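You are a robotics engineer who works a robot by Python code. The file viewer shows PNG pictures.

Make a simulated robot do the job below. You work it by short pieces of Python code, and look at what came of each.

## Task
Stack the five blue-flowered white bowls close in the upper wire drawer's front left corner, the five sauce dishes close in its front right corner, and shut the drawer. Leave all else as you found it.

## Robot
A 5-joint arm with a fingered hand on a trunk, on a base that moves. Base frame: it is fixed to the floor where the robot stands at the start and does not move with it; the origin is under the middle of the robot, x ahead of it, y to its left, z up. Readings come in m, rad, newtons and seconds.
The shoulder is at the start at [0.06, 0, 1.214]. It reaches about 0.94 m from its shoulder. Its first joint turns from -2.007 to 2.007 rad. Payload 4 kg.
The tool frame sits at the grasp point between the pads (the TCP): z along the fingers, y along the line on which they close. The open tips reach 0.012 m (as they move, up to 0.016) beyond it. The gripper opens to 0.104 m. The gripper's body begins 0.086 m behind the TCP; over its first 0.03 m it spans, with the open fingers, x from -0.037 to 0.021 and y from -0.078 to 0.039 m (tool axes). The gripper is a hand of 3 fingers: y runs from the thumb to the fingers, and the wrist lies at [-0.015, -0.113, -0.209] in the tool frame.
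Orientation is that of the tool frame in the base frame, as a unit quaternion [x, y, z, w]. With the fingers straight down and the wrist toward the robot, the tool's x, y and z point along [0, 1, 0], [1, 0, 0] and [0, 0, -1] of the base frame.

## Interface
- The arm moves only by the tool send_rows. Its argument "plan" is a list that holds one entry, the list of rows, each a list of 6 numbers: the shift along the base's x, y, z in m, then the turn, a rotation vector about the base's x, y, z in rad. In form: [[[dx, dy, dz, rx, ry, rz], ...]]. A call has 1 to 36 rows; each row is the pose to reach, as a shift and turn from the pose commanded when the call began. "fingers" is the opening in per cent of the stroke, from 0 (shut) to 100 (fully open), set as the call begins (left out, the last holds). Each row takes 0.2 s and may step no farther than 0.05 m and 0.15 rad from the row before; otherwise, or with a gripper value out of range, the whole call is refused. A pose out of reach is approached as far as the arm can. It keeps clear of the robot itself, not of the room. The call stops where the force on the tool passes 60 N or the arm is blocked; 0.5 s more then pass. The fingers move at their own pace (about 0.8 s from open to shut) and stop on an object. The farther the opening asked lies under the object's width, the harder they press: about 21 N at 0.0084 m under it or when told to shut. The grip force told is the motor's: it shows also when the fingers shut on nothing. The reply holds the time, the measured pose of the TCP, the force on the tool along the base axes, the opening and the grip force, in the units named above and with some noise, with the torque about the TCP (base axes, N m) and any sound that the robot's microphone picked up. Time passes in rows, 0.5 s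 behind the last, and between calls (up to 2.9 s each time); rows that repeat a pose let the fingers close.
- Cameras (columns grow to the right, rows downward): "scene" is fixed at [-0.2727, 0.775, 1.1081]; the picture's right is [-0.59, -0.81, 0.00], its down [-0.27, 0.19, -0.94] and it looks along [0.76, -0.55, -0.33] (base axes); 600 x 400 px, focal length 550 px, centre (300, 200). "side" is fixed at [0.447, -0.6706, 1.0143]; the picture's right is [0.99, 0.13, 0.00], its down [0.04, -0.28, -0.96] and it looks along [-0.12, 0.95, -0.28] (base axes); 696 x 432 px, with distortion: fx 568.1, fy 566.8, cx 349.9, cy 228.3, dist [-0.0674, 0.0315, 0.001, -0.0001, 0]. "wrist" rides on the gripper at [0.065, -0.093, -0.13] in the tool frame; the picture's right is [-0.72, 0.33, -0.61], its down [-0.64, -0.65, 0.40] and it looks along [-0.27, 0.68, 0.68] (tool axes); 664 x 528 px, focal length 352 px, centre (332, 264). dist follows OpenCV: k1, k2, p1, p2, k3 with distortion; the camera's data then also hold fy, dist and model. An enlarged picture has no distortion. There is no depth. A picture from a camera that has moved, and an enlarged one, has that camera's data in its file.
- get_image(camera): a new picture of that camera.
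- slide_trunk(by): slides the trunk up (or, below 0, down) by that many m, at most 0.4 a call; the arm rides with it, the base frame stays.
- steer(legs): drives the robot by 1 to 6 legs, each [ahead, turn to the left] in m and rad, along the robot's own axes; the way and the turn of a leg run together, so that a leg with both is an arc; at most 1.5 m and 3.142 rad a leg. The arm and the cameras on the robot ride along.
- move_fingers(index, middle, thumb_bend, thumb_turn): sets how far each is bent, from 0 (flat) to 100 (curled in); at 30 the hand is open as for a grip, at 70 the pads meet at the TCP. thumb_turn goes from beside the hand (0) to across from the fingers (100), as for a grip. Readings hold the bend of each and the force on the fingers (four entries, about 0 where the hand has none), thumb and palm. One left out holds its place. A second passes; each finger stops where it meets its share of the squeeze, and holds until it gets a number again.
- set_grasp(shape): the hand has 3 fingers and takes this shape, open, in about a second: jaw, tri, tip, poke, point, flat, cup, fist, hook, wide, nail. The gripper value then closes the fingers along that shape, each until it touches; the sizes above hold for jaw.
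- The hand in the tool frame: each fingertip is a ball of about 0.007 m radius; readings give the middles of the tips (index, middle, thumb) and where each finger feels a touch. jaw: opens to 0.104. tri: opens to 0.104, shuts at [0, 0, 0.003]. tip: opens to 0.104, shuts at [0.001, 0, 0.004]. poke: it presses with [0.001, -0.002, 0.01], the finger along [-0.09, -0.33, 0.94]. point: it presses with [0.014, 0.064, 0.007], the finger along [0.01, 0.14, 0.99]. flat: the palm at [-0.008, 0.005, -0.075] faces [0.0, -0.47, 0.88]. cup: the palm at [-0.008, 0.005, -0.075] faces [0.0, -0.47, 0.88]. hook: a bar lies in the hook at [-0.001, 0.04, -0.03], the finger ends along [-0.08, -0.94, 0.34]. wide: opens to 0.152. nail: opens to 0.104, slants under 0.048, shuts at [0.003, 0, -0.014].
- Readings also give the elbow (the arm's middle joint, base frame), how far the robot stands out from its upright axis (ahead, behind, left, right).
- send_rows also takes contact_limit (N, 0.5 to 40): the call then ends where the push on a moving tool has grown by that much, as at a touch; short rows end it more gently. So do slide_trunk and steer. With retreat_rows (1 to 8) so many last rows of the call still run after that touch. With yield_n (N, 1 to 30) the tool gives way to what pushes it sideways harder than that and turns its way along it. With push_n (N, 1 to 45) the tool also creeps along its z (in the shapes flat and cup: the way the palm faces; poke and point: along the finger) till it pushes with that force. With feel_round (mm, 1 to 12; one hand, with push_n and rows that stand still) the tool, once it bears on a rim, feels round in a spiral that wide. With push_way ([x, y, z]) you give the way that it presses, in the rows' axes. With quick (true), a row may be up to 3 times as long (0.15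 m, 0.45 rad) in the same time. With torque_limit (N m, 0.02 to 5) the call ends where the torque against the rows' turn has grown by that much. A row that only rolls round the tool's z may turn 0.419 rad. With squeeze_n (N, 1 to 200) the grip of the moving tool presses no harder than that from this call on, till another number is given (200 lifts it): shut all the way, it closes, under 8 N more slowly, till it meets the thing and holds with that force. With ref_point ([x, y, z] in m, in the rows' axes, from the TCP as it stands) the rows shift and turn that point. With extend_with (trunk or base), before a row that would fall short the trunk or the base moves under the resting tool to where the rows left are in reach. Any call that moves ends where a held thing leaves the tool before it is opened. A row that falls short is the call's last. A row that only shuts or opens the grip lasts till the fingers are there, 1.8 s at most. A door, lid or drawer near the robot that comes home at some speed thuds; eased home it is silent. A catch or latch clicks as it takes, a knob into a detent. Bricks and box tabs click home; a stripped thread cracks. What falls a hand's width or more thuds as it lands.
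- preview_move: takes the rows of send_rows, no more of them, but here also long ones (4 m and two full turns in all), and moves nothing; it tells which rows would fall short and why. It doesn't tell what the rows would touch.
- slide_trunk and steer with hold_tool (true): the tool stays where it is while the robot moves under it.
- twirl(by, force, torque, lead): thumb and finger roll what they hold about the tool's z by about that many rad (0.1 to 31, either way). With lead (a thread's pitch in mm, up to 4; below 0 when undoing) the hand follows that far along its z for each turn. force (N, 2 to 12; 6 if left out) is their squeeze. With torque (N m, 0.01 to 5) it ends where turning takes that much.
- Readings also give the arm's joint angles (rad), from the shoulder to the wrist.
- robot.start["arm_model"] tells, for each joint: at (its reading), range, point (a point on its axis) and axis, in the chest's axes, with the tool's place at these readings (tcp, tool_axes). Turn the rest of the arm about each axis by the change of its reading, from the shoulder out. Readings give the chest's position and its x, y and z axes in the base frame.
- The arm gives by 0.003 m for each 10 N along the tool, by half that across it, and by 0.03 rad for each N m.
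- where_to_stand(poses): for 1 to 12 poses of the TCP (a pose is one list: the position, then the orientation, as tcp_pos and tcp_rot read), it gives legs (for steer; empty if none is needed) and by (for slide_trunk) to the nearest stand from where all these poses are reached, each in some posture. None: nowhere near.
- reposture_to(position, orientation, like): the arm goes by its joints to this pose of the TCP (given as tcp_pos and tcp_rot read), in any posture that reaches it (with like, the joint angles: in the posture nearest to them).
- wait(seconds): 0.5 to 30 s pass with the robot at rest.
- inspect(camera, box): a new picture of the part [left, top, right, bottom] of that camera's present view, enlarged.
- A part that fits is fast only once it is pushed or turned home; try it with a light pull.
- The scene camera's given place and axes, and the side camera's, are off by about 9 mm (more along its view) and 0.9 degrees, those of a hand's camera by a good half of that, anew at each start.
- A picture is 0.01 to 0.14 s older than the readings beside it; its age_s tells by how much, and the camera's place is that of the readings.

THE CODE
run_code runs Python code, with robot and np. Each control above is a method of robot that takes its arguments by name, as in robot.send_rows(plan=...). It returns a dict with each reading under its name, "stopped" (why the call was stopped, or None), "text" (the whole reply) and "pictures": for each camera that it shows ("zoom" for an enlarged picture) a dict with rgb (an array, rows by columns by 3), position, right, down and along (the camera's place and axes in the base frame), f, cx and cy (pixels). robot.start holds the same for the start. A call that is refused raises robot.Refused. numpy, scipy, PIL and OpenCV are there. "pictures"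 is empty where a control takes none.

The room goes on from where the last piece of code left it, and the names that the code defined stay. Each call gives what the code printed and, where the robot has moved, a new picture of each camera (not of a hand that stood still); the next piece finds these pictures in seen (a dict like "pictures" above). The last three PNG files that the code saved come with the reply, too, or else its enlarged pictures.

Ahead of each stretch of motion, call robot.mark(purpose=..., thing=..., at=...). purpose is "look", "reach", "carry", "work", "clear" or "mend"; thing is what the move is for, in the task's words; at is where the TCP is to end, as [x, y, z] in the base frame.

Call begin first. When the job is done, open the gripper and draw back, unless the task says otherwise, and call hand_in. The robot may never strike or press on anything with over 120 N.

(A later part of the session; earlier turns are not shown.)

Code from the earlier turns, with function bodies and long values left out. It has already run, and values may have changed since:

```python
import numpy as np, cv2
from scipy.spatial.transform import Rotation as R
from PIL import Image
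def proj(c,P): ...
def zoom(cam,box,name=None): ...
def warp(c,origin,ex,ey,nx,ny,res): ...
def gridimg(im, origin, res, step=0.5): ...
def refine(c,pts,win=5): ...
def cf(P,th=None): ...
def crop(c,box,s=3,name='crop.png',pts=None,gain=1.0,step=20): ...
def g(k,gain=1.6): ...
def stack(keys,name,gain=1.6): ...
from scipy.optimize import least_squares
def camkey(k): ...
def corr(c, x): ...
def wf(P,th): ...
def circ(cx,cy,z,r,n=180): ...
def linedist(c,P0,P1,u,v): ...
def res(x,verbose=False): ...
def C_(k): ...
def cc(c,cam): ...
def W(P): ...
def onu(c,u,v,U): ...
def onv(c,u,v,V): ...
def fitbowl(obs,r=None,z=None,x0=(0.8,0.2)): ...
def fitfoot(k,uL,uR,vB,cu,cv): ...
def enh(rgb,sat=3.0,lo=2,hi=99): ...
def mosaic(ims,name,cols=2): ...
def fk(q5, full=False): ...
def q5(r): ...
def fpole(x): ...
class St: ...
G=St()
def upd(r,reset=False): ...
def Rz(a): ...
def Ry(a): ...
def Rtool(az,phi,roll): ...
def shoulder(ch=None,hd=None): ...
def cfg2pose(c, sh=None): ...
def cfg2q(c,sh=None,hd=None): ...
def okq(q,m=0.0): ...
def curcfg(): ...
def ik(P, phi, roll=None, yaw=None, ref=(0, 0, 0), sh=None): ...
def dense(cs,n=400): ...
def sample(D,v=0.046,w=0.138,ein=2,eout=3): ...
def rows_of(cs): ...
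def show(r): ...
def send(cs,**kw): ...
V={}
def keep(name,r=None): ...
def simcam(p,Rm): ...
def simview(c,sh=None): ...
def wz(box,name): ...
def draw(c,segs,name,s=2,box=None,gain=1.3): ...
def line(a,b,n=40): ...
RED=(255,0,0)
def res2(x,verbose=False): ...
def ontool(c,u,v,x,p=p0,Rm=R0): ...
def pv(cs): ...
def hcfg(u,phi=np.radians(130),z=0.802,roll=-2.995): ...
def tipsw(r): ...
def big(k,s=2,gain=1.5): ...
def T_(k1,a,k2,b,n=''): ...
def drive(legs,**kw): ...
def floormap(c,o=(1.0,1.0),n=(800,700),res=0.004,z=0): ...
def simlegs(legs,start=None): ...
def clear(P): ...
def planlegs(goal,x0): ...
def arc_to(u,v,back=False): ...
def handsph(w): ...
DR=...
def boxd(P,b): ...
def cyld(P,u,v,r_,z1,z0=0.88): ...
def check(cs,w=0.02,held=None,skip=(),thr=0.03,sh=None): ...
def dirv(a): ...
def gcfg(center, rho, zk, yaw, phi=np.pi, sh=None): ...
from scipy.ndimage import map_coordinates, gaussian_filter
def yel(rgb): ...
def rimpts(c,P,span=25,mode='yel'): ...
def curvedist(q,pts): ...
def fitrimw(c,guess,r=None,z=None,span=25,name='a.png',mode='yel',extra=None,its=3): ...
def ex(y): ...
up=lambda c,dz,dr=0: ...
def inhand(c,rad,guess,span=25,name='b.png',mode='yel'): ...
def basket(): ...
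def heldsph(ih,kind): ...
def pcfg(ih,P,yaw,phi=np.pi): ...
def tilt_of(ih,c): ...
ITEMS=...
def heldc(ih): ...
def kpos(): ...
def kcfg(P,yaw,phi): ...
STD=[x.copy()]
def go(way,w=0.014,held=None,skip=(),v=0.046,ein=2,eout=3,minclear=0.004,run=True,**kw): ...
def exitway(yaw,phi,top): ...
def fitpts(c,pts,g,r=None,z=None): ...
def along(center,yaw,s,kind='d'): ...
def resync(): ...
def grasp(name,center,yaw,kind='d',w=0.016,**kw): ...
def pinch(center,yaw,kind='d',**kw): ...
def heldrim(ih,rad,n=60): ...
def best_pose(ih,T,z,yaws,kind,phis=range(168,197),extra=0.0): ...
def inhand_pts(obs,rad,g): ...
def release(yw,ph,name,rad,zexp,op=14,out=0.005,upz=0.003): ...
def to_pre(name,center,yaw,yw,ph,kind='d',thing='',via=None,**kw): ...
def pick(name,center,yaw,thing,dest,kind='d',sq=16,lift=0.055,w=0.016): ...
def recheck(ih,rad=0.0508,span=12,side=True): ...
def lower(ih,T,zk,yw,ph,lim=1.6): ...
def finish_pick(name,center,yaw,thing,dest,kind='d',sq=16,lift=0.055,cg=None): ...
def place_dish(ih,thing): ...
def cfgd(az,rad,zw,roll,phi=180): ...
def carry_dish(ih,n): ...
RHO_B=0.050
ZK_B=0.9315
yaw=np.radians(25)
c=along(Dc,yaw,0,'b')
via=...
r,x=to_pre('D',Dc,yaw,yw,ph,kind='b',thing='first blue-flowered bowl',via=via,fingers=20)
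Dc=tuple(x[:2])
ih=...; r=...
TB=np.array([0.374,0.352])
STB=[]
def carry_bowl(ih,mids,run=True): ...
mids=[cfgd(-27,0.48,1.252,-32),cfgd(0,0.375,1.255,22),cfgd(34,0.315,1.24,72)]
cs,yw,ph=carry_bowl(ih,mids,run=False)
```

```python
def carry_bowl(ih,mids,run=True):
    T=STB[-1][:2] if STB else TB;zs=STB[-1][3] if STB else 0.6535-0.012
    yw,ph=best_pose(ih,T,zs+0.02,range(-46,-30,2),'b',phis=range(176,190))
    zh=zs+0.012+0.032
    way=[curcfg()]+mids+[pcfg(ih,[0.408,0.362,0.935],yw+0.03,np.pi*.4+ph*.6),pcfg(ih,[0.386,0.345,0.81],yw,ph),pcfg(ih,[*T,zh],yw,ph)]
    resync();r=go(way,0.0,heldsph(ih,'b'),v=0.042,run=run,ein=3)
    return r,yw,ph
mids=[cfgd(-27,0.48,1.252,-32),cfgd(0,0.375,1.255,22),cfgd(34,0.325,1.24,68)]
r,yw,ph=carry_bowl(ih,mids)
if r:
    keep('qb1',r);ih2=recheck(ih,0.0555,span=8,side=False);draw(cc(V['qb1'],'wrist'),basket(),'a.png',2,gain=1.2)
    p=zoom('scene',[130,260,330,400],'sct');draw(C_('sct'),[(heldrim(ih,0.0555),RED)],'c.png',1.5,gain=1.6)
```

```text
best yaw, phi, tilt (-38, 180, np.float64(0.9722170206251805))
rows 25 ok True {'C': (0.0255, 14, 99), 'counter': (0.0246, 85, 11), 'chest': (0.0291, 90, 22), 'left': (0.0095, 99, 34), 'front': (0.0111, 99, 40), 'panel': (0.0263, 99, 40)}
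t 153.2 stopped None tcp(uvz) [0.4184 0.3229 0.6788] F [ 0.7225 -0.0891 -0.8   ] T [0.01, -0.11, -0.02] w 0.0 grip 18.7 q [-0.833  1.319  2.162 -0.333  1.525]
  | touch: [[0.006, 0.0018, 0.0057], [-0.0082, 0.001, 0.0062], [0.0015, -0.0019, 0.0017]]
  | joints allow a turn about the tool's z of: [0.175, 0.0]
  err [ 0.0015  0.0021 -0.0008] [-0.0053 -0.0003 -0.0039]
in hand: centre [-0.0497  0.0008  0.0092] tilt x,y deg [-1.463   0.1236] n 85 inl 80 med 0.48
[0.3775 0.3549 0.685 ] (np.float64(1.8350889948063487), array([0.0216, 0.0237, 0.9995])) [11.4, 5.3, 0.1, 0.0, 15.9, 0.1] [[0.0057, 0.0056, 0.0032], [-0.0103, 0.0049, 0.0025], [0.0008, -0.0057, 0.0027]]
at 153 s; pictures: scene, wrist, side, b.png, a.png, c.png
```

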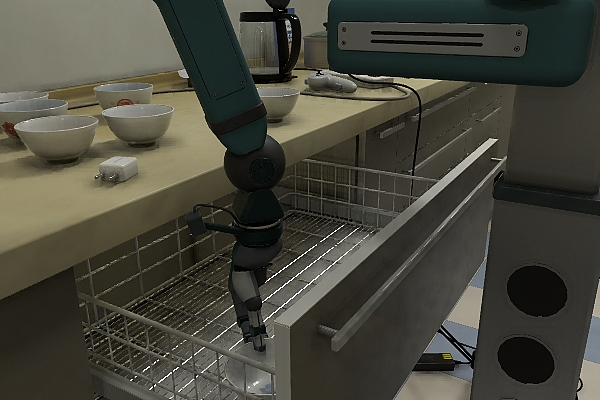

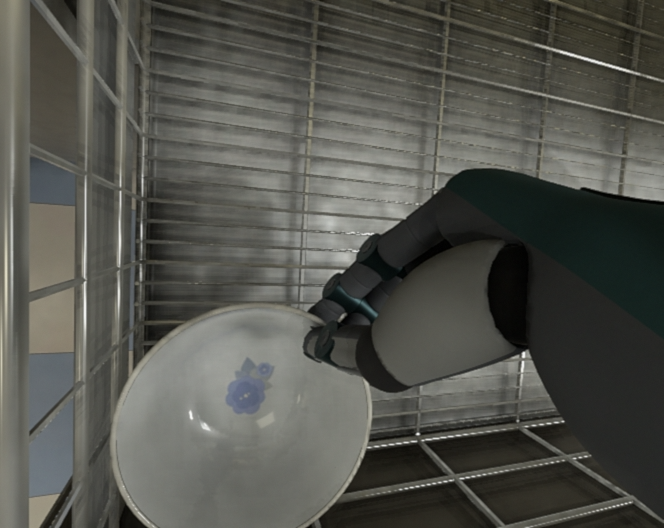

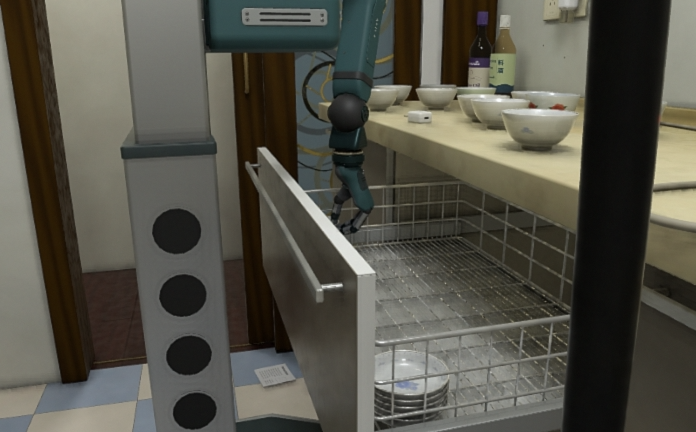

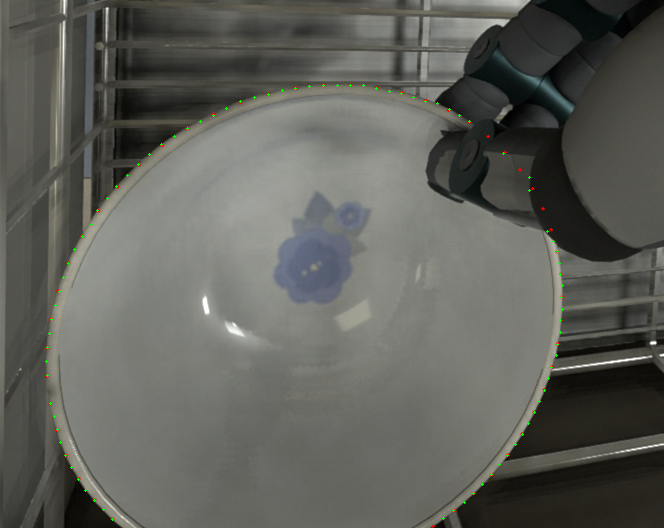

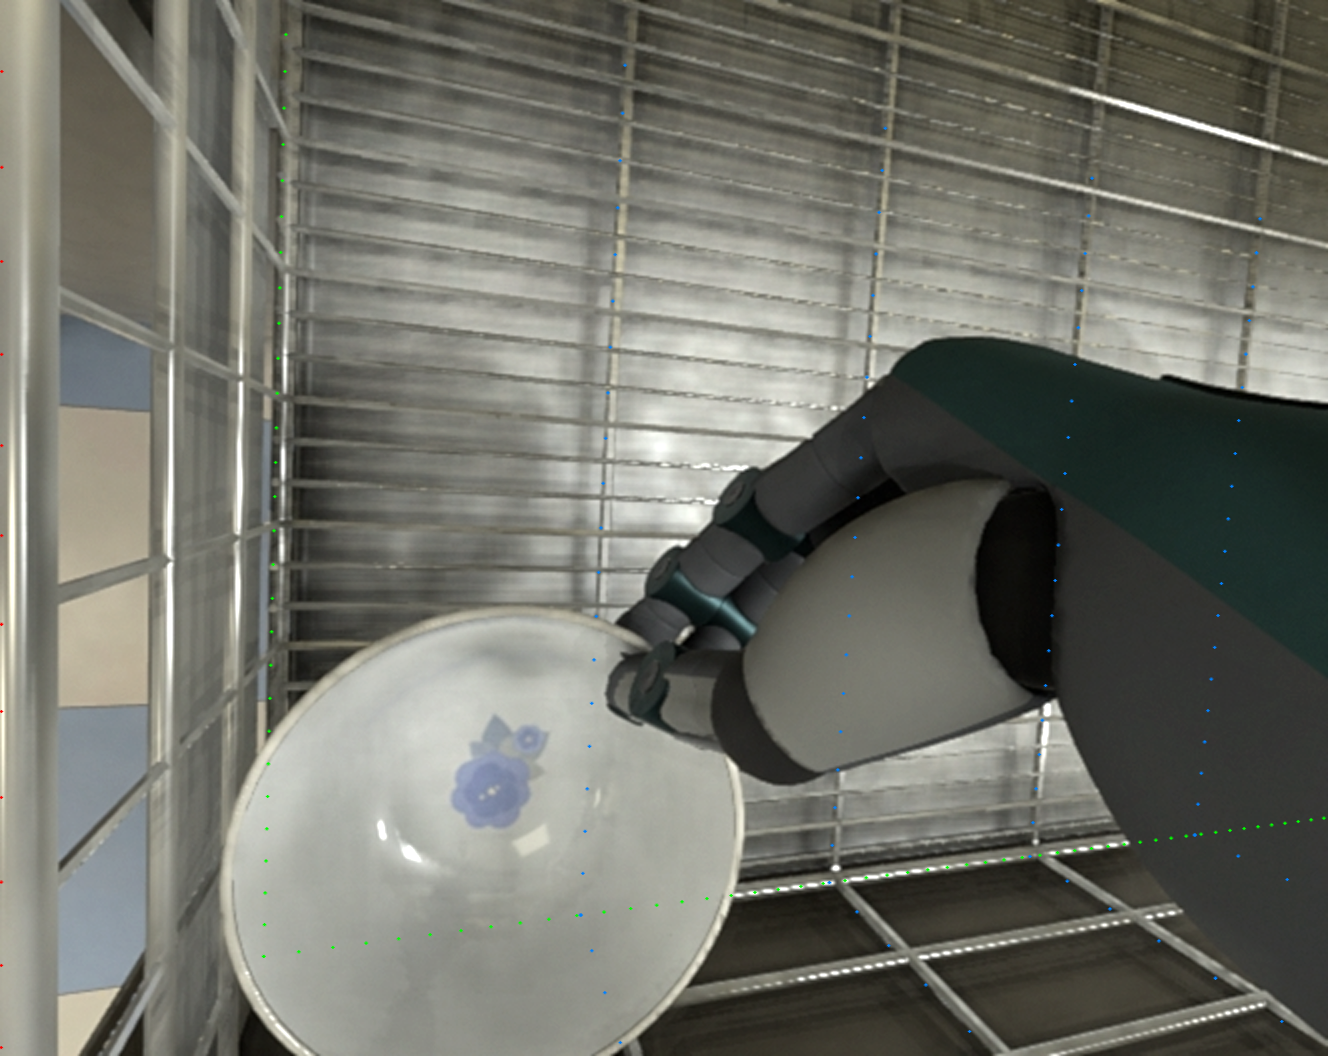

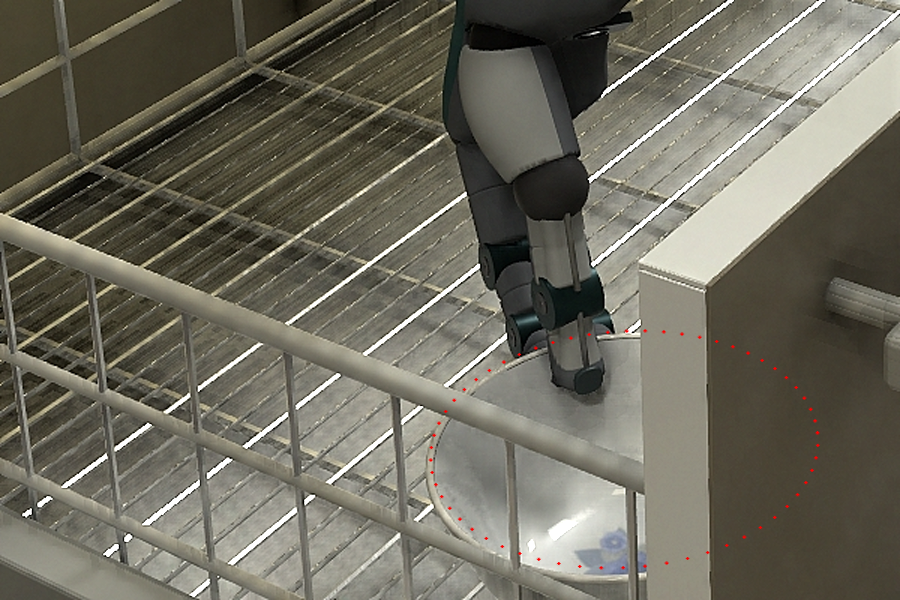

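```python
ih=0.5*(ih+ih2);TB=np.array([0.374,0.351])
r=lower(ih,TB,0.641,yw,ph,lim=1.8)
if kpos()[2]<0.649:
    r=release(yw,ph,'first blue-flowered bowl',0.0555,0,op=20,out=0.001,upz=0.001)
    x=fitrimw(cc(V['sz'],'wrist'),[*TB,0.0555,0.654],r=0.0555,span=10,mode='lum',name='a.png')
    p=zoom('scene',[170,300,320,400],'sct');draw(C_('sct'),[(W(circ(x[0],x[1],x[3],x[2],60)),RED)],'c.png',1.2,gain=1.6)
```

```text
t 155.4 stopped stopped in row 7: the force on the tool changed by as much as was asked; the commanded pose now lies on the row's line, as far along as the tool got tcp(uvz) [0.4153 0.3187 0.6497] F [-0.3152  0.0251 -0.9   ] T [0.0, -0.02, -0.02] w 0.0 grip 19.7 q [-0.831  1.415  2.096 -0.372  1.52 ]
  | touch: [[0.0054, 0.0024, 0.0035], [-0.0073, 0.0012, 0.006], [0.0008, -0.0007, 0.001]]
  | joints allow a turn about the tool's z of: [0.175, 0.0]
  | stopped in row 7: the force on the tool changed by as much as was asked; the commanded pose now lies on the row's line, as far along as the tool got
  err [ 0.0001 -0.0012  0.0058] [ 0.001  -0.0003  0.0016]
K [0.4129 0.3193 0.6467] held [0.3736 0.3498 0.6558] [11.6, 5.4, 0.1, 0.0, 16.3, 0.1]
t 156.2 stopped None tcp(uvz) [0.4143 0.3161 0.6491] F [-0.0641 -0.4073 -0.2   ] T [-0.02, -0.02, 0.02] w 0.0154 grip 0.1 q [-0.827  1.417  2.096 -0.374  1.517]
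  | joints allow a turn about the tool's z of: [0.175, 0.0]
  err [-0.0009 -0.0025 -0.0016] [ 0.001  -0.0003  0.0016]
[0.0, 0.1, 0.1, 0.0, 0.0, 0.1] [0.4119 0.3166 0.6461]
rim [0.3751 0.3509 0.0555 0.6564] n 27 inl 14 med 1.47
at 156 s; pictures: scene, wrist, side, a.png, c.png
```

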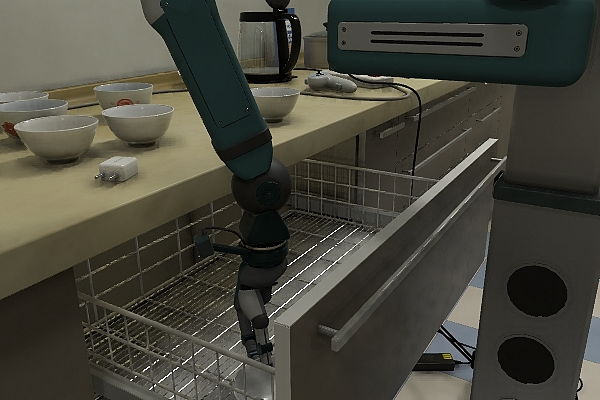

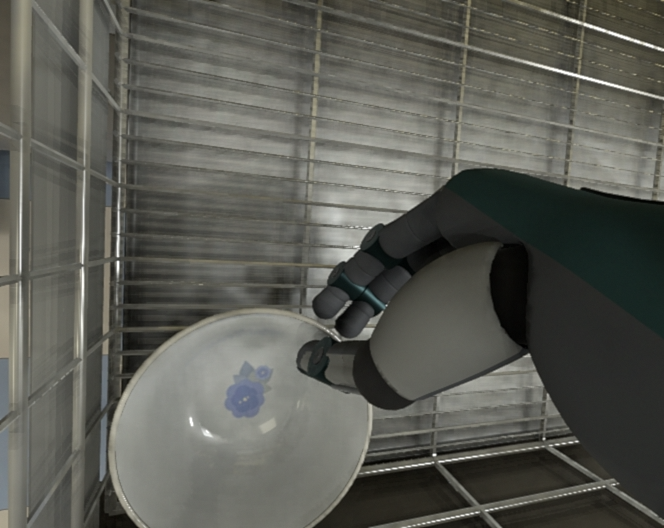

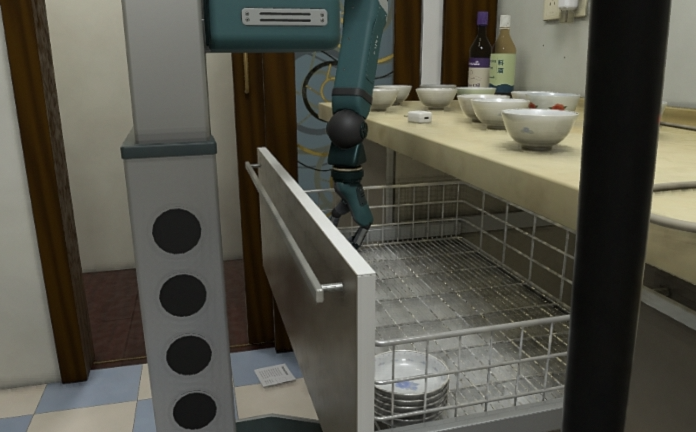

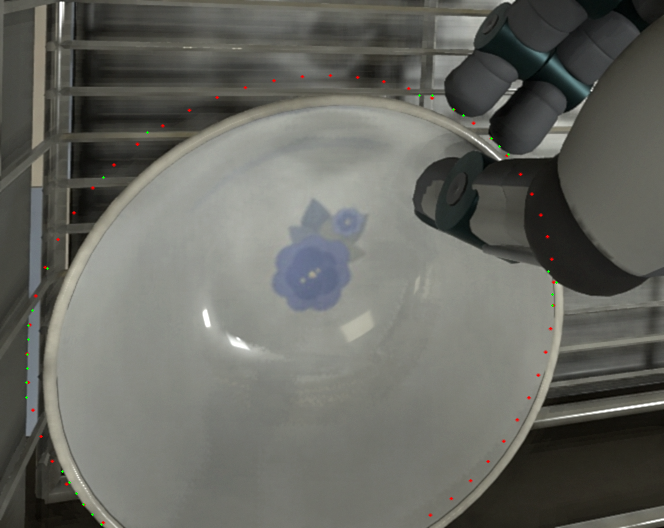

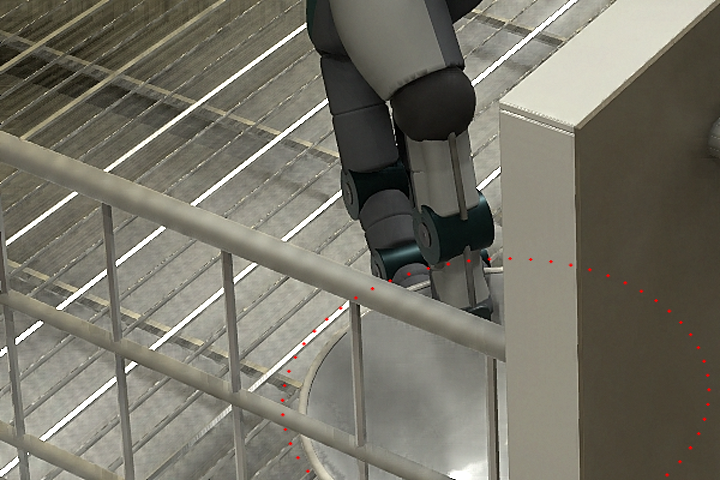

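```python
x=fitpts(cc(V['sz'],'wrist'),[(345,96),(240,114),(150,166),(80,250),(46,360),(65,460),(110,520),(460,520),(535,420),(564,310)],[0.374,0.35,0.0555,0.655],r=0.0555)
x2=fitpts(cc(V['sz'],'wrist'),[(345,96),(240,114),(150,166),(80,250),(46,360),(65,460),(110,520),(460,520),(535,420),(564,310)],[0.374,0.35,0.0555,0.655],r=0.0555,z=0.654)
im=draw(C_('sct'),[(W(circ(x[0],x[1],x[3],x[2],60)),RED)],'c.png',1.2,gain=1.6)
print(G.r['fingertips'])
```

```text
[0.3711 0.3475 0.0555 0.6559] [ 2.4  0.2 -1.3 -1.7 -2.2  0.5  4.2 -4.6  0.7  1. ]
[0.3702 0.3478 0.0555 0.654 ] [-0.2 -1.6 -2.6 -2.8 -3.3 -1.   2.1 -8.4 -3.4 -3.4]
[[0.006, 0.0137, 0.003], [-0.0104, 0.0144, 0.003], [0.0006, -0.0143, 0.0029]]
at 156 s; pictures: c.png
```

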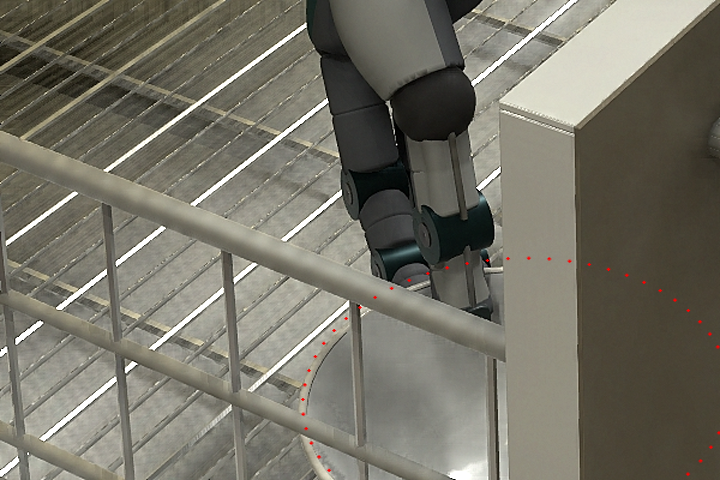

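```python
STB.append(np.array([0.372,0.349,0.0555,0.655]))
cl=cfgd(47,0.47,1.37,90,152)
OBJ={k:v[:2] for k,v in ITEMS.items() if k in('A','B','C','E','F','G','H','J','red','fu')};OBJ['I']=(0.877,0.864);OBJ['gr']=(0.9,0.68)
Image.fromarray(simview(cl)).save('a.png')
way=exitway(yw,ph,[cfgd(47,0.29,1.13,87),cfgd(47,0.36,1.28,89,168),cl])
resync();cs=go(way,0.022,skip=('floor',),run=False)
```

```text
cam [0.6424 0.5389 1.3397] tcp [0.6504 0.5549 1.1693]
rows 17 ok True {'counter': (0.0163, 31, 11)}
at 156 s; pictures: a.png
```

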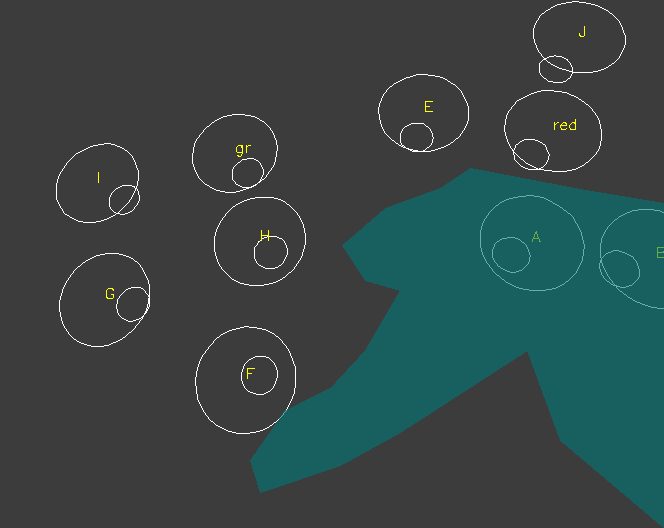

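```python
def exitway(yaw,phi,top):
    k=kpos();o=dirv(yaw)
    return [curcfg(),kcfg(k+0.011*o+[0,0,0.026],yaw,phi),kcfg(k+0.012*o+[0,0.004 if k[1]>0.06 else 0,0.12],yaw,phi)]+top
cl=cfgd(48,0.46,1.34,90,150)
robot.mark(purpose='look',thing='fifth blue-flowered bowl among the left group',at=[float(a) for a in cfg2pose(cl)[0]])
way=exitway(yw,ph,[cfgd(52,0.295,1.13,90),cfgd(50,0.36,1.27,90,168),cl])
r=go(way,0.022,skip=('floor',),fingers=20)
if r: keep('lk',r);p=wz([20,90,360,400],'lk1');p=wz([360,0,664,200],'lk2')
```

```text
rows 17 ok True {'chest': (0.0264, 22, 22)}
t 160.1 stopped None tcp(uvz) [0.6424 0.5568 1.1446] F [ 0.0921 -0.039  -0.6   ] T [-0.01, -0.04, -0.02] w 0.0233 grip 0.0 q [-0.805  0.349  1.852  0.421  1.566]
  | joints allow a turn about the tool's z of: [0.175, 0.0]
  err [ 0.0029 -0.0013  0.0008] [-0.0034 -0.0029 -0.0008]
at 160 s; pictures: scene, wrist, side, 252_zoom.png, 253_zoom.png
```

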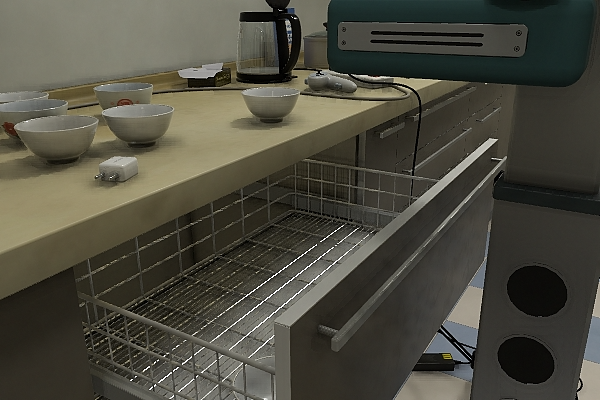

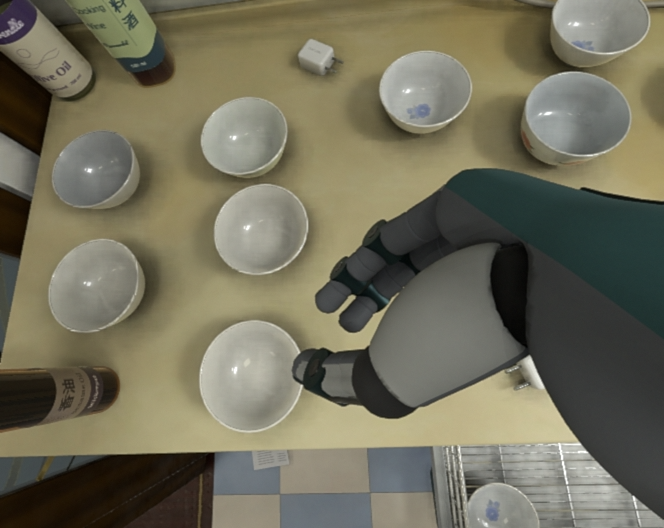

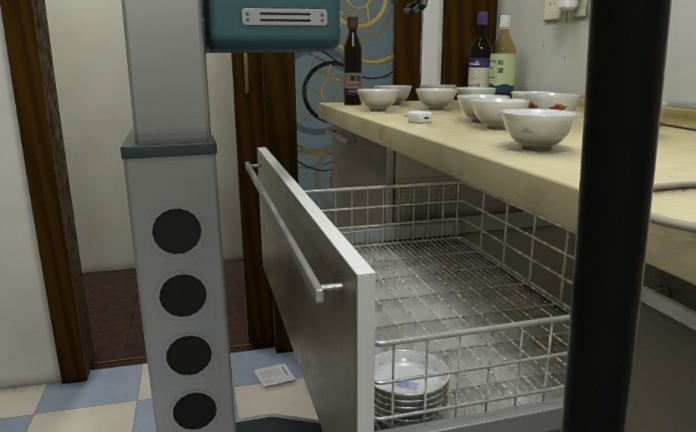

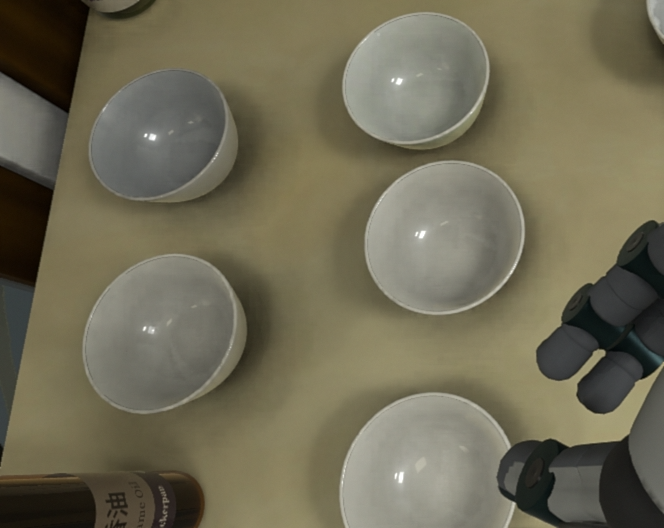

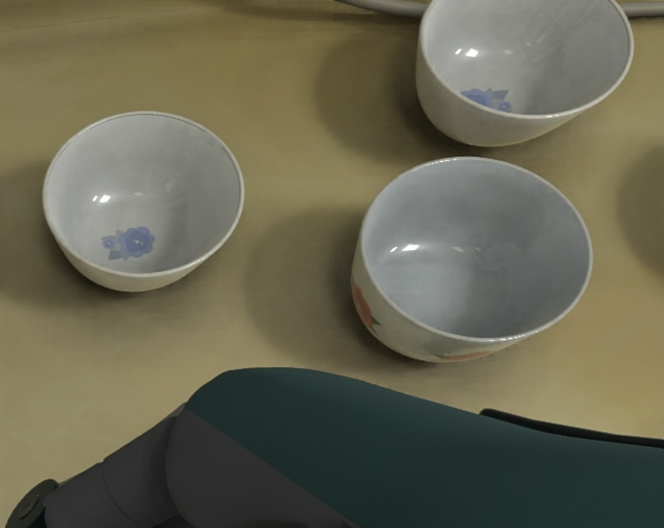

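```python
cw=cc(V['lk2'],'wrist')
xE=fitpts(cw,[(145,111),(75,133),(43,195),(70,250),(150,276),(220,245),(245,190),(215,133)],[0.93,0.43,0.0555,0.9415],z=0.9415)
xR=fitpts(cw,[(465,157),(390,185),(360,245),(400,312),(490,342),(570,305),(593,255),(545,180)],[0.886,0.285,0.057,0.947],z=0.947)
xJ=fitpts(cw,[(419,35),(440,78),(490,110),(540,119),(605,100),(634,48)],[1.017,0.225,0.0555,0.9415],z=0.9415,r=0.0555)
ITEMS['E']=(*xE[:2],0.056,0.943);ITEMS['red']=(*xR[:2],xR[2]+0.0005,0.949);ITEMS['green']=(0.915,0.675,0.056,0.943);ITEMS['chg2']=(1.03,0.575,0.04,0.915)
for n,yaws in (('E',(214,217,220,223)),('J',(196,199,202,205))):
    for y_ in yaws:
        c=along(ITEMS[n][:2],np.radians(y_),0,'b');print(n,y_,c,okq(cfg2q(c)),check([c,along(ITEMS[n][:2],np.radians(y_),0.015,'b')],0.022,skip=(n,'counter'),thr=0.04))
```

```text
[0.948  0.445  0.0556 0.9415] [ 0.6 -0.6  0.1  0.4 -0.7  0.6 -0.2 -0.1]
[0.8867 0.2838 0.0554 0.947 ] [-0.6  2.1 -1.  -0.  -1.4  2.8 -1.4 -0.7]
[1.0218 0.2237 0.0555 0.9415] [-1.9  1.8  1.2 -0.9 -1.6  0.8]
E 214 [0.8823 0.6726 1.1698 3.1416 3.0294] False {'red': (0.0317, 0, 10)}
E 217 [0.8754 0.6725 1.1698 3.1416 2.9701] True {'red': (0.0263, 0, 10)}
E 220 [0.8685 0.6727 1.1698 3.1416 2.9109] True {'red': (0.021, 0, 10)}
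E 223 [0.8616 0.6731 1.1698 3.1416 2.8516] True {'red': (0.016, 0, 10)}
J 196 [0.5785 0.6681 1.1698 3.1416 3.0398] False {'red': (0.0161, 1, 15)}
J 199 [0.5716 0.668  1.1698 3.1416 2.9805] True {'red': (0.0217, 0, 15)}
J 202 [0.5646 0.6681 1.1698 3.1416 2.9212] True {'red': (0.0272, 0, 15), 'fu': (0.0351, 0, 10)}
J 205 [0.5577 0.6685 1.1698 3.1416 2.8619] True {'red': (0.0327, 0, 15), 'fu': (0.03, 0, 10)}
at 160 s; pictures: none, as the robot has not moved
```

```python
Ec=ITEMS['E'][:2];yaw=np.radians(219)
robot.mark(purpose='reach',thing='second blue-flowered bowl',at=[float(a) for a in cfg2pose(along(Ec,yaw,0,'b'))[0]])
pre=gcfg(Ec,RHO_B+0.033,ZK_B+0.07,yaw);resync()
r=go([curcfg(),pre],0.022)
if r: keep('pE',r);p=wz([50,240,410,528],'pz');x=fitrimw(cc(V['pz'],'wrist'),[*Ec,0.0555,0.9415],r=0.0555,span=30)
```

```text
rows 16 ok True {}
t 163.6 stopped None tcp(uvz) [0.8817 0.3934 1.0044] F [-0.5774 -0.081   1.3   ] T [0.04, -0.01, -0.01] w 0.0233 grip 0.0 q [-0.435  0.997  1.044  1.091  2.925]
  | joints allow a turn about the tool's z of: [0.0, 0.0]
  err [-0.0018  0.0023 -0.0001] [ 0.0054 -0.0053 -0.0021]
rim [0.9437 0.445  0.0555 0.9421] n 115 inl 115 med 0.24
at 164 s; pictures: scene, wrist, side, a.png
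```

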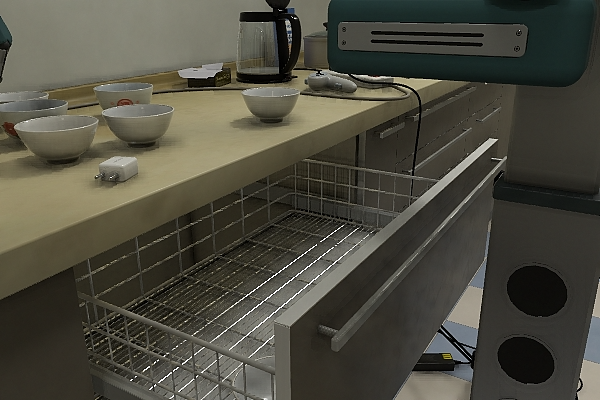

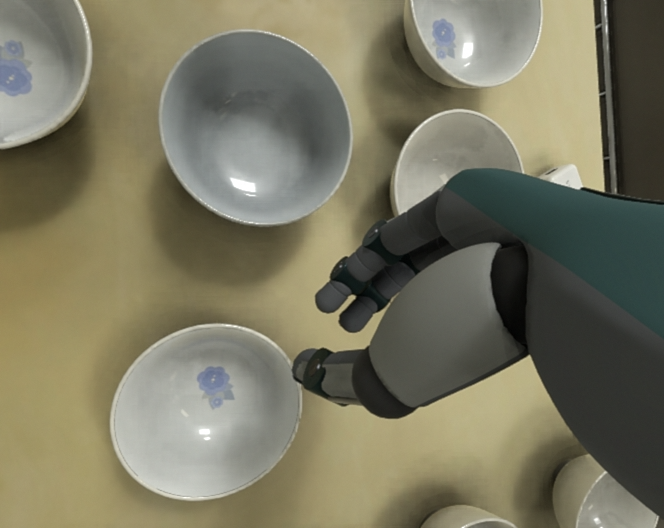

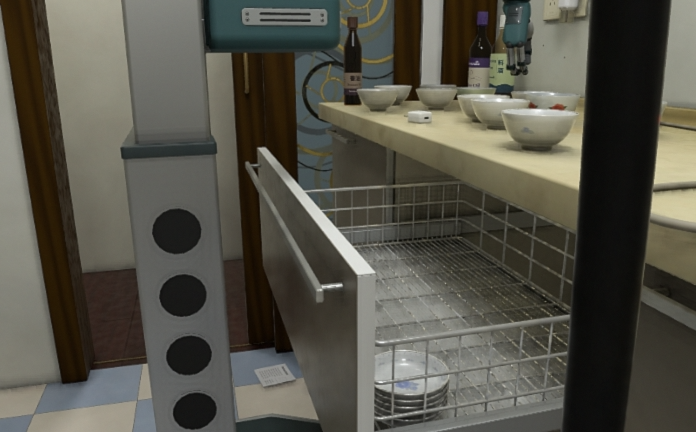

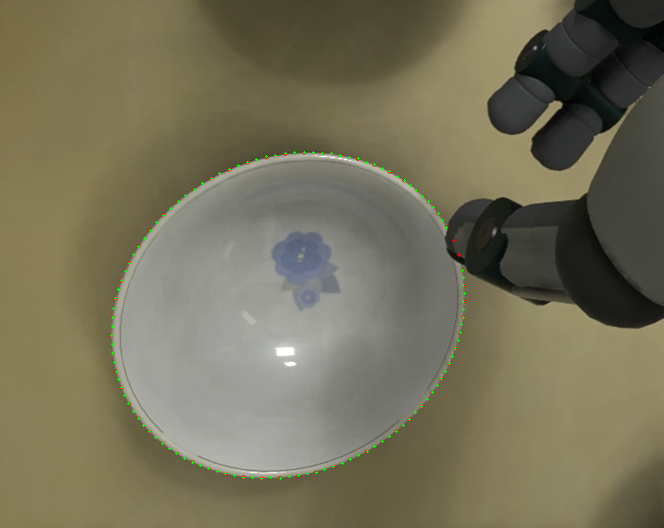

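```python
Ec=tuple(x[:2]);ITEMS['E']=(*Ec,0.056,0.943)
xR=fitrimw(cc(V['pE'],'wrist'),[0.886,0.284,0.056,0.947],z=0.947,span=12,name=None);ITEMS['red']=(*xR[:2],xR[2]+0.0005,0.949)
r=grasp('E',Ec,yaw,'b',w=0.022)
if max(r['finger forces'])<1.5 and abs(kpos()[2]-ZK_B)<0.003:
    r,ih=finish_pick('E',Ec,yaw,'second blue-flowered bowl',[0.415,0.319,0.668],kind='b',sq=19,lift=0.075)
```

```text
rim [0.8839 0.2836 0.0559 0.947 ] n 120 inl 120 med 0.24
{'red': (0.0222, 45, 9), 'counter': (0.0259, 55, 6)}
t 165.3 stopped None tcp(uvz) [0.9036 0.4115 0.933 ] F [ 0.12   -0.4854 -0.3   ] T [0.02, 0.02, -0.03] w 0.0233 grip 0.1 q [-0.443  1.234  0.791  1.117  2.934]
  | joints allow a turn about the tool's z of: [0.0, 0.0]
  err [-0.0001  0.0001 -0.0015] [0.0003 0.0005 0.0034]
K [0.9047 0.4137 0.93  ] tips [[0.8989, 0.4002, 0.9196], [0.887, 0.4116, 0.9196], [0.916, 0.4222, 0.9421]] [0.0, 0.0, 0.0, 0.1, 0.1, 0.1]
t 167.3 stopped None tcp(uvz) [0.9037 0.4112 0.9328] F [ 0.2791 -0.8787 -0.2   ] T [-0.01, 0.03, 0.01] w 0.0019 grip 18.9 q [-0.443  1.236  0.787  1.121  2.934]
  | mean force: [0.2, 0.0, 0.11]
  | touch: [[0.0067, -0.0011, 0.0041], [-0.0118, 0.0001, 0.0042], [0.0, -0.0038, 0.0013]]
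  | joints allow a turn about the tool's z of: [0.0, 0.0]
  err [-0.     -0.0001 -0.0017] [-0.002  -0.0009 -0.0035]
[9.7, 5.3, 0.1, 0.0, 15.6, 0.1] [[0.0085, 0.0036, 0.003], [-0.0108, 0.0049, 0.0024], [0.0004, -0.0093, 0.0024]]
t 168.6 stopped None tcp(uvz) [0.8959 0.4077 1.0071] F [ 0.6806  0.5804 -1.4   ] T [-0.06, 0.04, 0.0] w 0.0018 grip 19.1 q [-0.443  1.079  0.873  1.19   2.934]
  | touch: [[0.0072, -0.0012, 0.0041], [-0.0114, -0.0007, 0.0056], [0.0002, -0.0041, 0.0008]]
  | joints allow a turn about the tool's z of: [0.0, 0.0]
  err [ 0.0006  0.0012 -0.0024] [-0.0021 -0.0015 -0.0017]
[9.7, 6.0, 0.1, 0.0, 15.9, 0.0] [[0.0085, 0.0036, 0.003], [-0.0108, 0.0049, 0.0024], [0.0004, -0.0093, 0.0024]]
in hand: centre [-0.0502 -0.0045  0.0096] tilt x,y deg [ 2.7223 -1.2492] n 73 inl 73 med 0.19
at 169 s; pictures: scene, wrist, side, b.png
```

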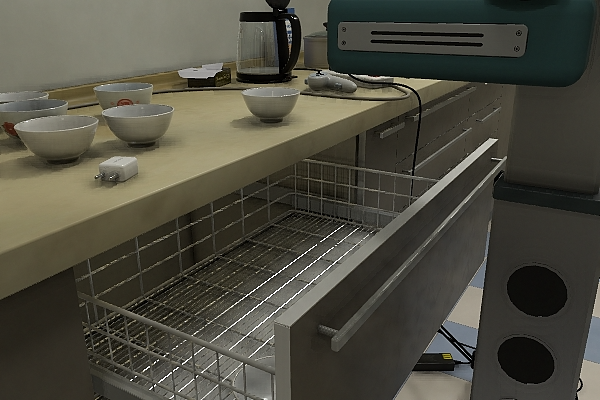

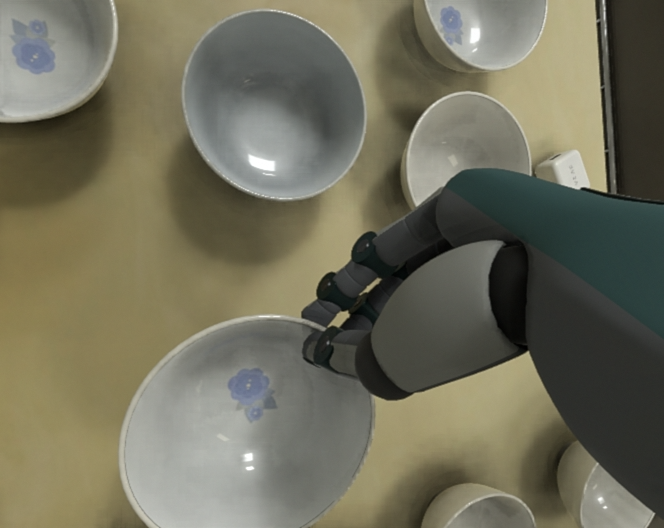

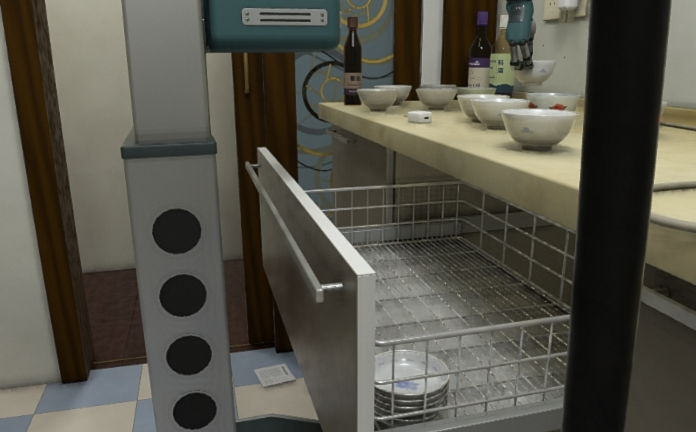

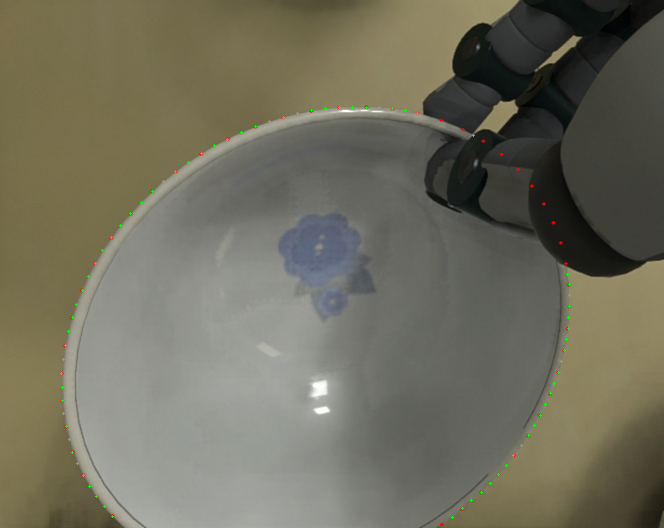

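```python
def inhand_track(ih,rad,name='b.png',span=7):
    # rim = light band; search the light-to-dark step near the previous pose, with a weak pull to that pose
    p=wz([90,260,420,528],'qz');c=cc(p,'wrist');x=np.array(ih,float)
    for it in range(3):
        pts=rimpts(c,heldrim(x,rad,120),span if it==0 else 5,'lum')
        s=least_squares(lambda y:np.concatenate([curvedist(proj(c,heldrim(y,rad,720)),pts),(y-ih)/[.002,.002,.002,.03,.03]]),x,loss='cauchy',f_scale=1.5,x_scale=[.001,.001,.001,.02,.02]);x=s.x
    e=np.abs(s.fun[:len(pts)]);im=draw(c,[(heldrim(x,rad),RED)],None,1,gain=1.1)
    for a in pts: cv2.circle(im,(int(a[0]),int(a[1])),1,(0,255,0),-1)
    Image.fromarray(im).save(name);print('in hand',x[:3],np.degrees(x[3:]),'n',len(pts),'inl',(e<1.5).sum(),'at',heldc(x),tilt_of(x,curcfg())[0],G.r['finger forces'],G.r['fingertips']);return x,(e<1.5).sum()
mids=[cfgd(32,0.53,1.26,143),cfgd(43,0.38,1.25,108)]
r,yw,ph=carry_bowl(ih,mids)
if r:
    ih2,ninl=inhand_track(ih,0.0555)
    p=zoom('scene',[170,290,320,400],'sct');draw(C_('sct'),[(heldrim(ih2,0.0555),RED)],'c.png',1.2,gain=1.6)
```

```text
best yaw, phi, tilt (-32, 183, np.float64(0.836956563066716))
rows 23 ok True {'counter': (0.0139, 80, 11), 'front': (0.0084, 99, 39), 'left': (0.0119, 99, 33), 'panel': (0.0236, 99, 39)}
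t 173.6 stopped None tcp(uvz) [0.4183 0.3259 0.6923] F [ 0.0501  0.6305 -1.1   ] T [-0.05, -0.06, -0.03] w 0.0018 grip 18.7 q [-0.836  1.267  2.154 -0.223  1.424]
  | touch: [[0.0073, -0.0018, 0.0041], [-0.0104, -0.0004, 0.0062], [0.0014, -0.0049, 0.0015]]
  | joints allow a turn about the tool's z of: [0.349, 0.0]
  err [-0.0009 -0.0001  0.0006] [-0.0019  0.0011 -0.001 ]
in hand [-0.0514 -0.0027  0.0109] [-1.4479 -6.8988] n 51 inl 41 at [0.3712 0.3515 0.7009] 7.925778731900661 [11.4, 5.7, 0.0, 0.1, 16.2, 0.0] [[0.0078, 0.003, 0.0025], [-0.0105, 0.004, 0.003], [0.0006, -0.0092, 0.0021]]
at 174 s; pictures: scene, wrist, side, b.png, c.png
```

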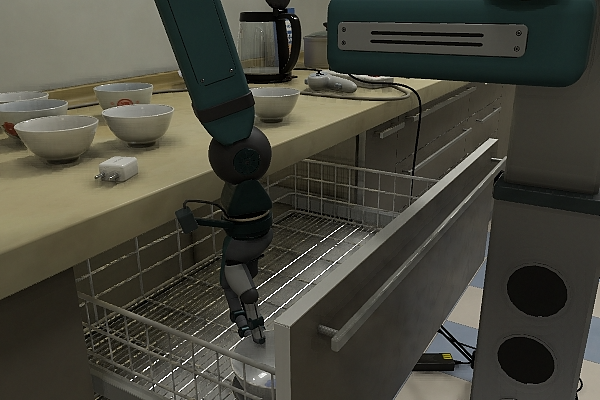

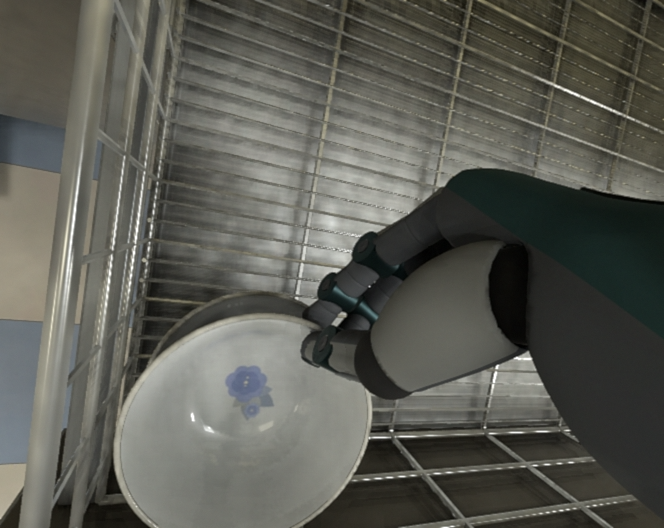

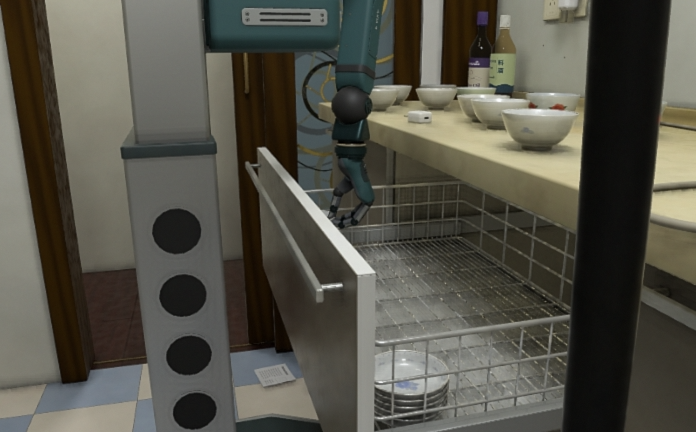

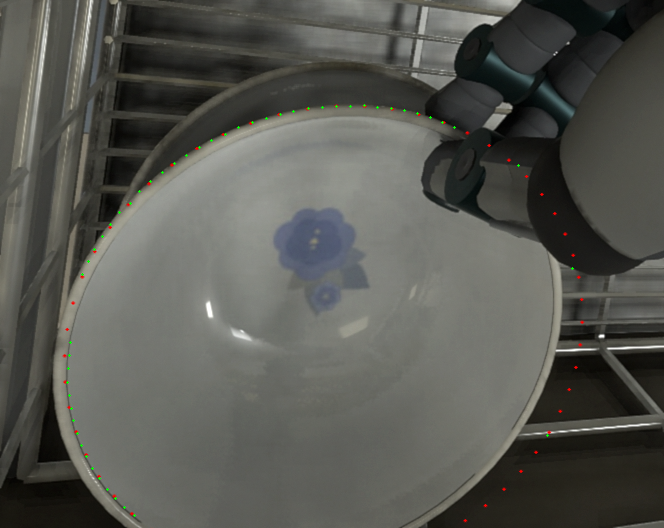

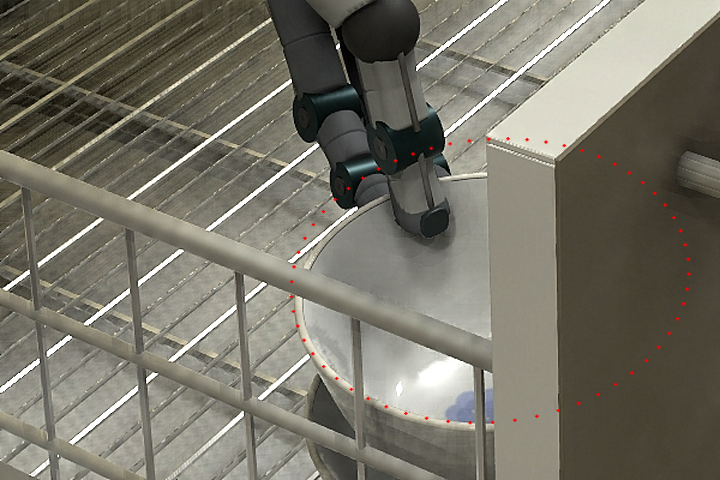

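```python
from scipy.optimize import minimize
def bandfit(c,Pf,x0,sc_,prior=0.15):
    a=c['rgb'].astype(float);Y=(a[...,0]-a[...,2]);L=a.mean(2);H,Wd=Y.shape;x0=np.array(x0,float);sc_=np.array(sc_,float)
    def score(y,S,Ls):
        def smp(I,q): return map_coordinates(I,[q[:,1]-.5,q[:,0]-.5],order=1,mode='nearest')
        q=proj(c,Pf(y,-0.0010));qi=proj(c,Pf(y,-0.0045));qo=proj(c,Pf(y,0.0012))
        ok=(q[:,0]>2)&(q[:,0]<Wd-2)&(q[:,1]>2)&(q[:,1]<H-2)&~((q[:,0]>420)&(q[:,1]<270))
        s=np.clip(smp(S,q)-smp(S,qi),-5,12)+0.25*np.clip(smp(Ls,q)-smp(Ls,qo),-10,45)
        return s[ok].sum()/100
    best=None;rng=np.random.default_rng(0);S1,L1s=gaussian_filter(Y,2.5),gaussian_filter(L,2.5);S2,L2s=gaussian_filter(Y,1.2),gaussian_filter(L,1.2)
    for t in range(10):
        z0=rng.normal(size=len(x0))*(t>0)*1.0
        s=minimize(lambda z:-score(x0+z*sc_,S1,L1s)+prior*0.1*(z@z),z0,method='Nelder-Mead',options=dict(xatol=0.02,fatol=0.005,initial_simplex=z0+np.vstack([np.zeros(len(x0)),np.eye(len(x0))*0.7])))
        if best is None or s.fun<best.fun: best=s
    s=minimize(lambda z:-score(x0+z*sc_,S2,L2s)+prior*0.1*(z@z),best.x,method='Nelder-Mead',options=dict(xatol=0.01,fatol=0.002,initial_simplex=best.x+np.vstack([np.zeros(len(x0)),np.eye(len(x0))*0.2])))
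    return x0+s.x*sc_,-s.fun
def track(ih,rad,name='b.png',new=True):
    if new: wz([90,260,420,528],'qz')
    c=cc(V['qz'],'wrist');x,s=bandfit(c,lambda y,d:heldrim(y,rad+d,150),ih,[.002,.002,.002,.04,.04])
    draw(c,[(heldrim(x,rad),RED)],name,1,gain=1.1);print('in hand',x[:3],np.degrees(x[3:]),'score',round(s,1),'at',heldc(x),'tilt',tilt_of(x,curcfg())[0].round(1),G.r['finger forces'],G.r['fingertips']);return x,s
def restfit(g_,rad,name='a.png',key='sz'):
    c=cc(V[key],'wrist')
    def Pf(y,d,n=150): return W(circ(0,0,0,rad+d,n)@R.from_rotvec([y[3],y[4],0]).as_matrix().T+y[:3])
    x,s=bandfit(c,Pf,[*g_,0,0],[.002,.002,.002,.02,.02]);draw(c,[(Pf(x,0,60),RED)],name,1,gain=1.1);print('rests at',x[:3],np.degrees(x[3:]),'score',round(s,1));return x,s
ih2,s=track(ih,0.0555,new=False)
draw(C_('sct'),[(heldrim(ih2,0.0555),RED)],'c.png',1.2,gain=1.6)
x,s=restfit([0.372,0.349,0.655],0.0555)
```

```text
in hand [-0.0527 -0.0021  0.0075] [ 3.6065 -3.1119] score 19.3 at [0.3702 0.3525 0.6975] tilt 2.7 [11.4, 5.7, 0.0, 0.1, 16.2, 0.0] [[0.0078, 0.003, 0.0025], [-0.0105, 0.004, 0.003], [0.0006, -0.0092, 0.0021]]
rests at [0.3706 0.3483 0.6555] [-0.5387 -0.1547] score 19.3
at 174 s; pictures: b.png, c.png, a.png
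```

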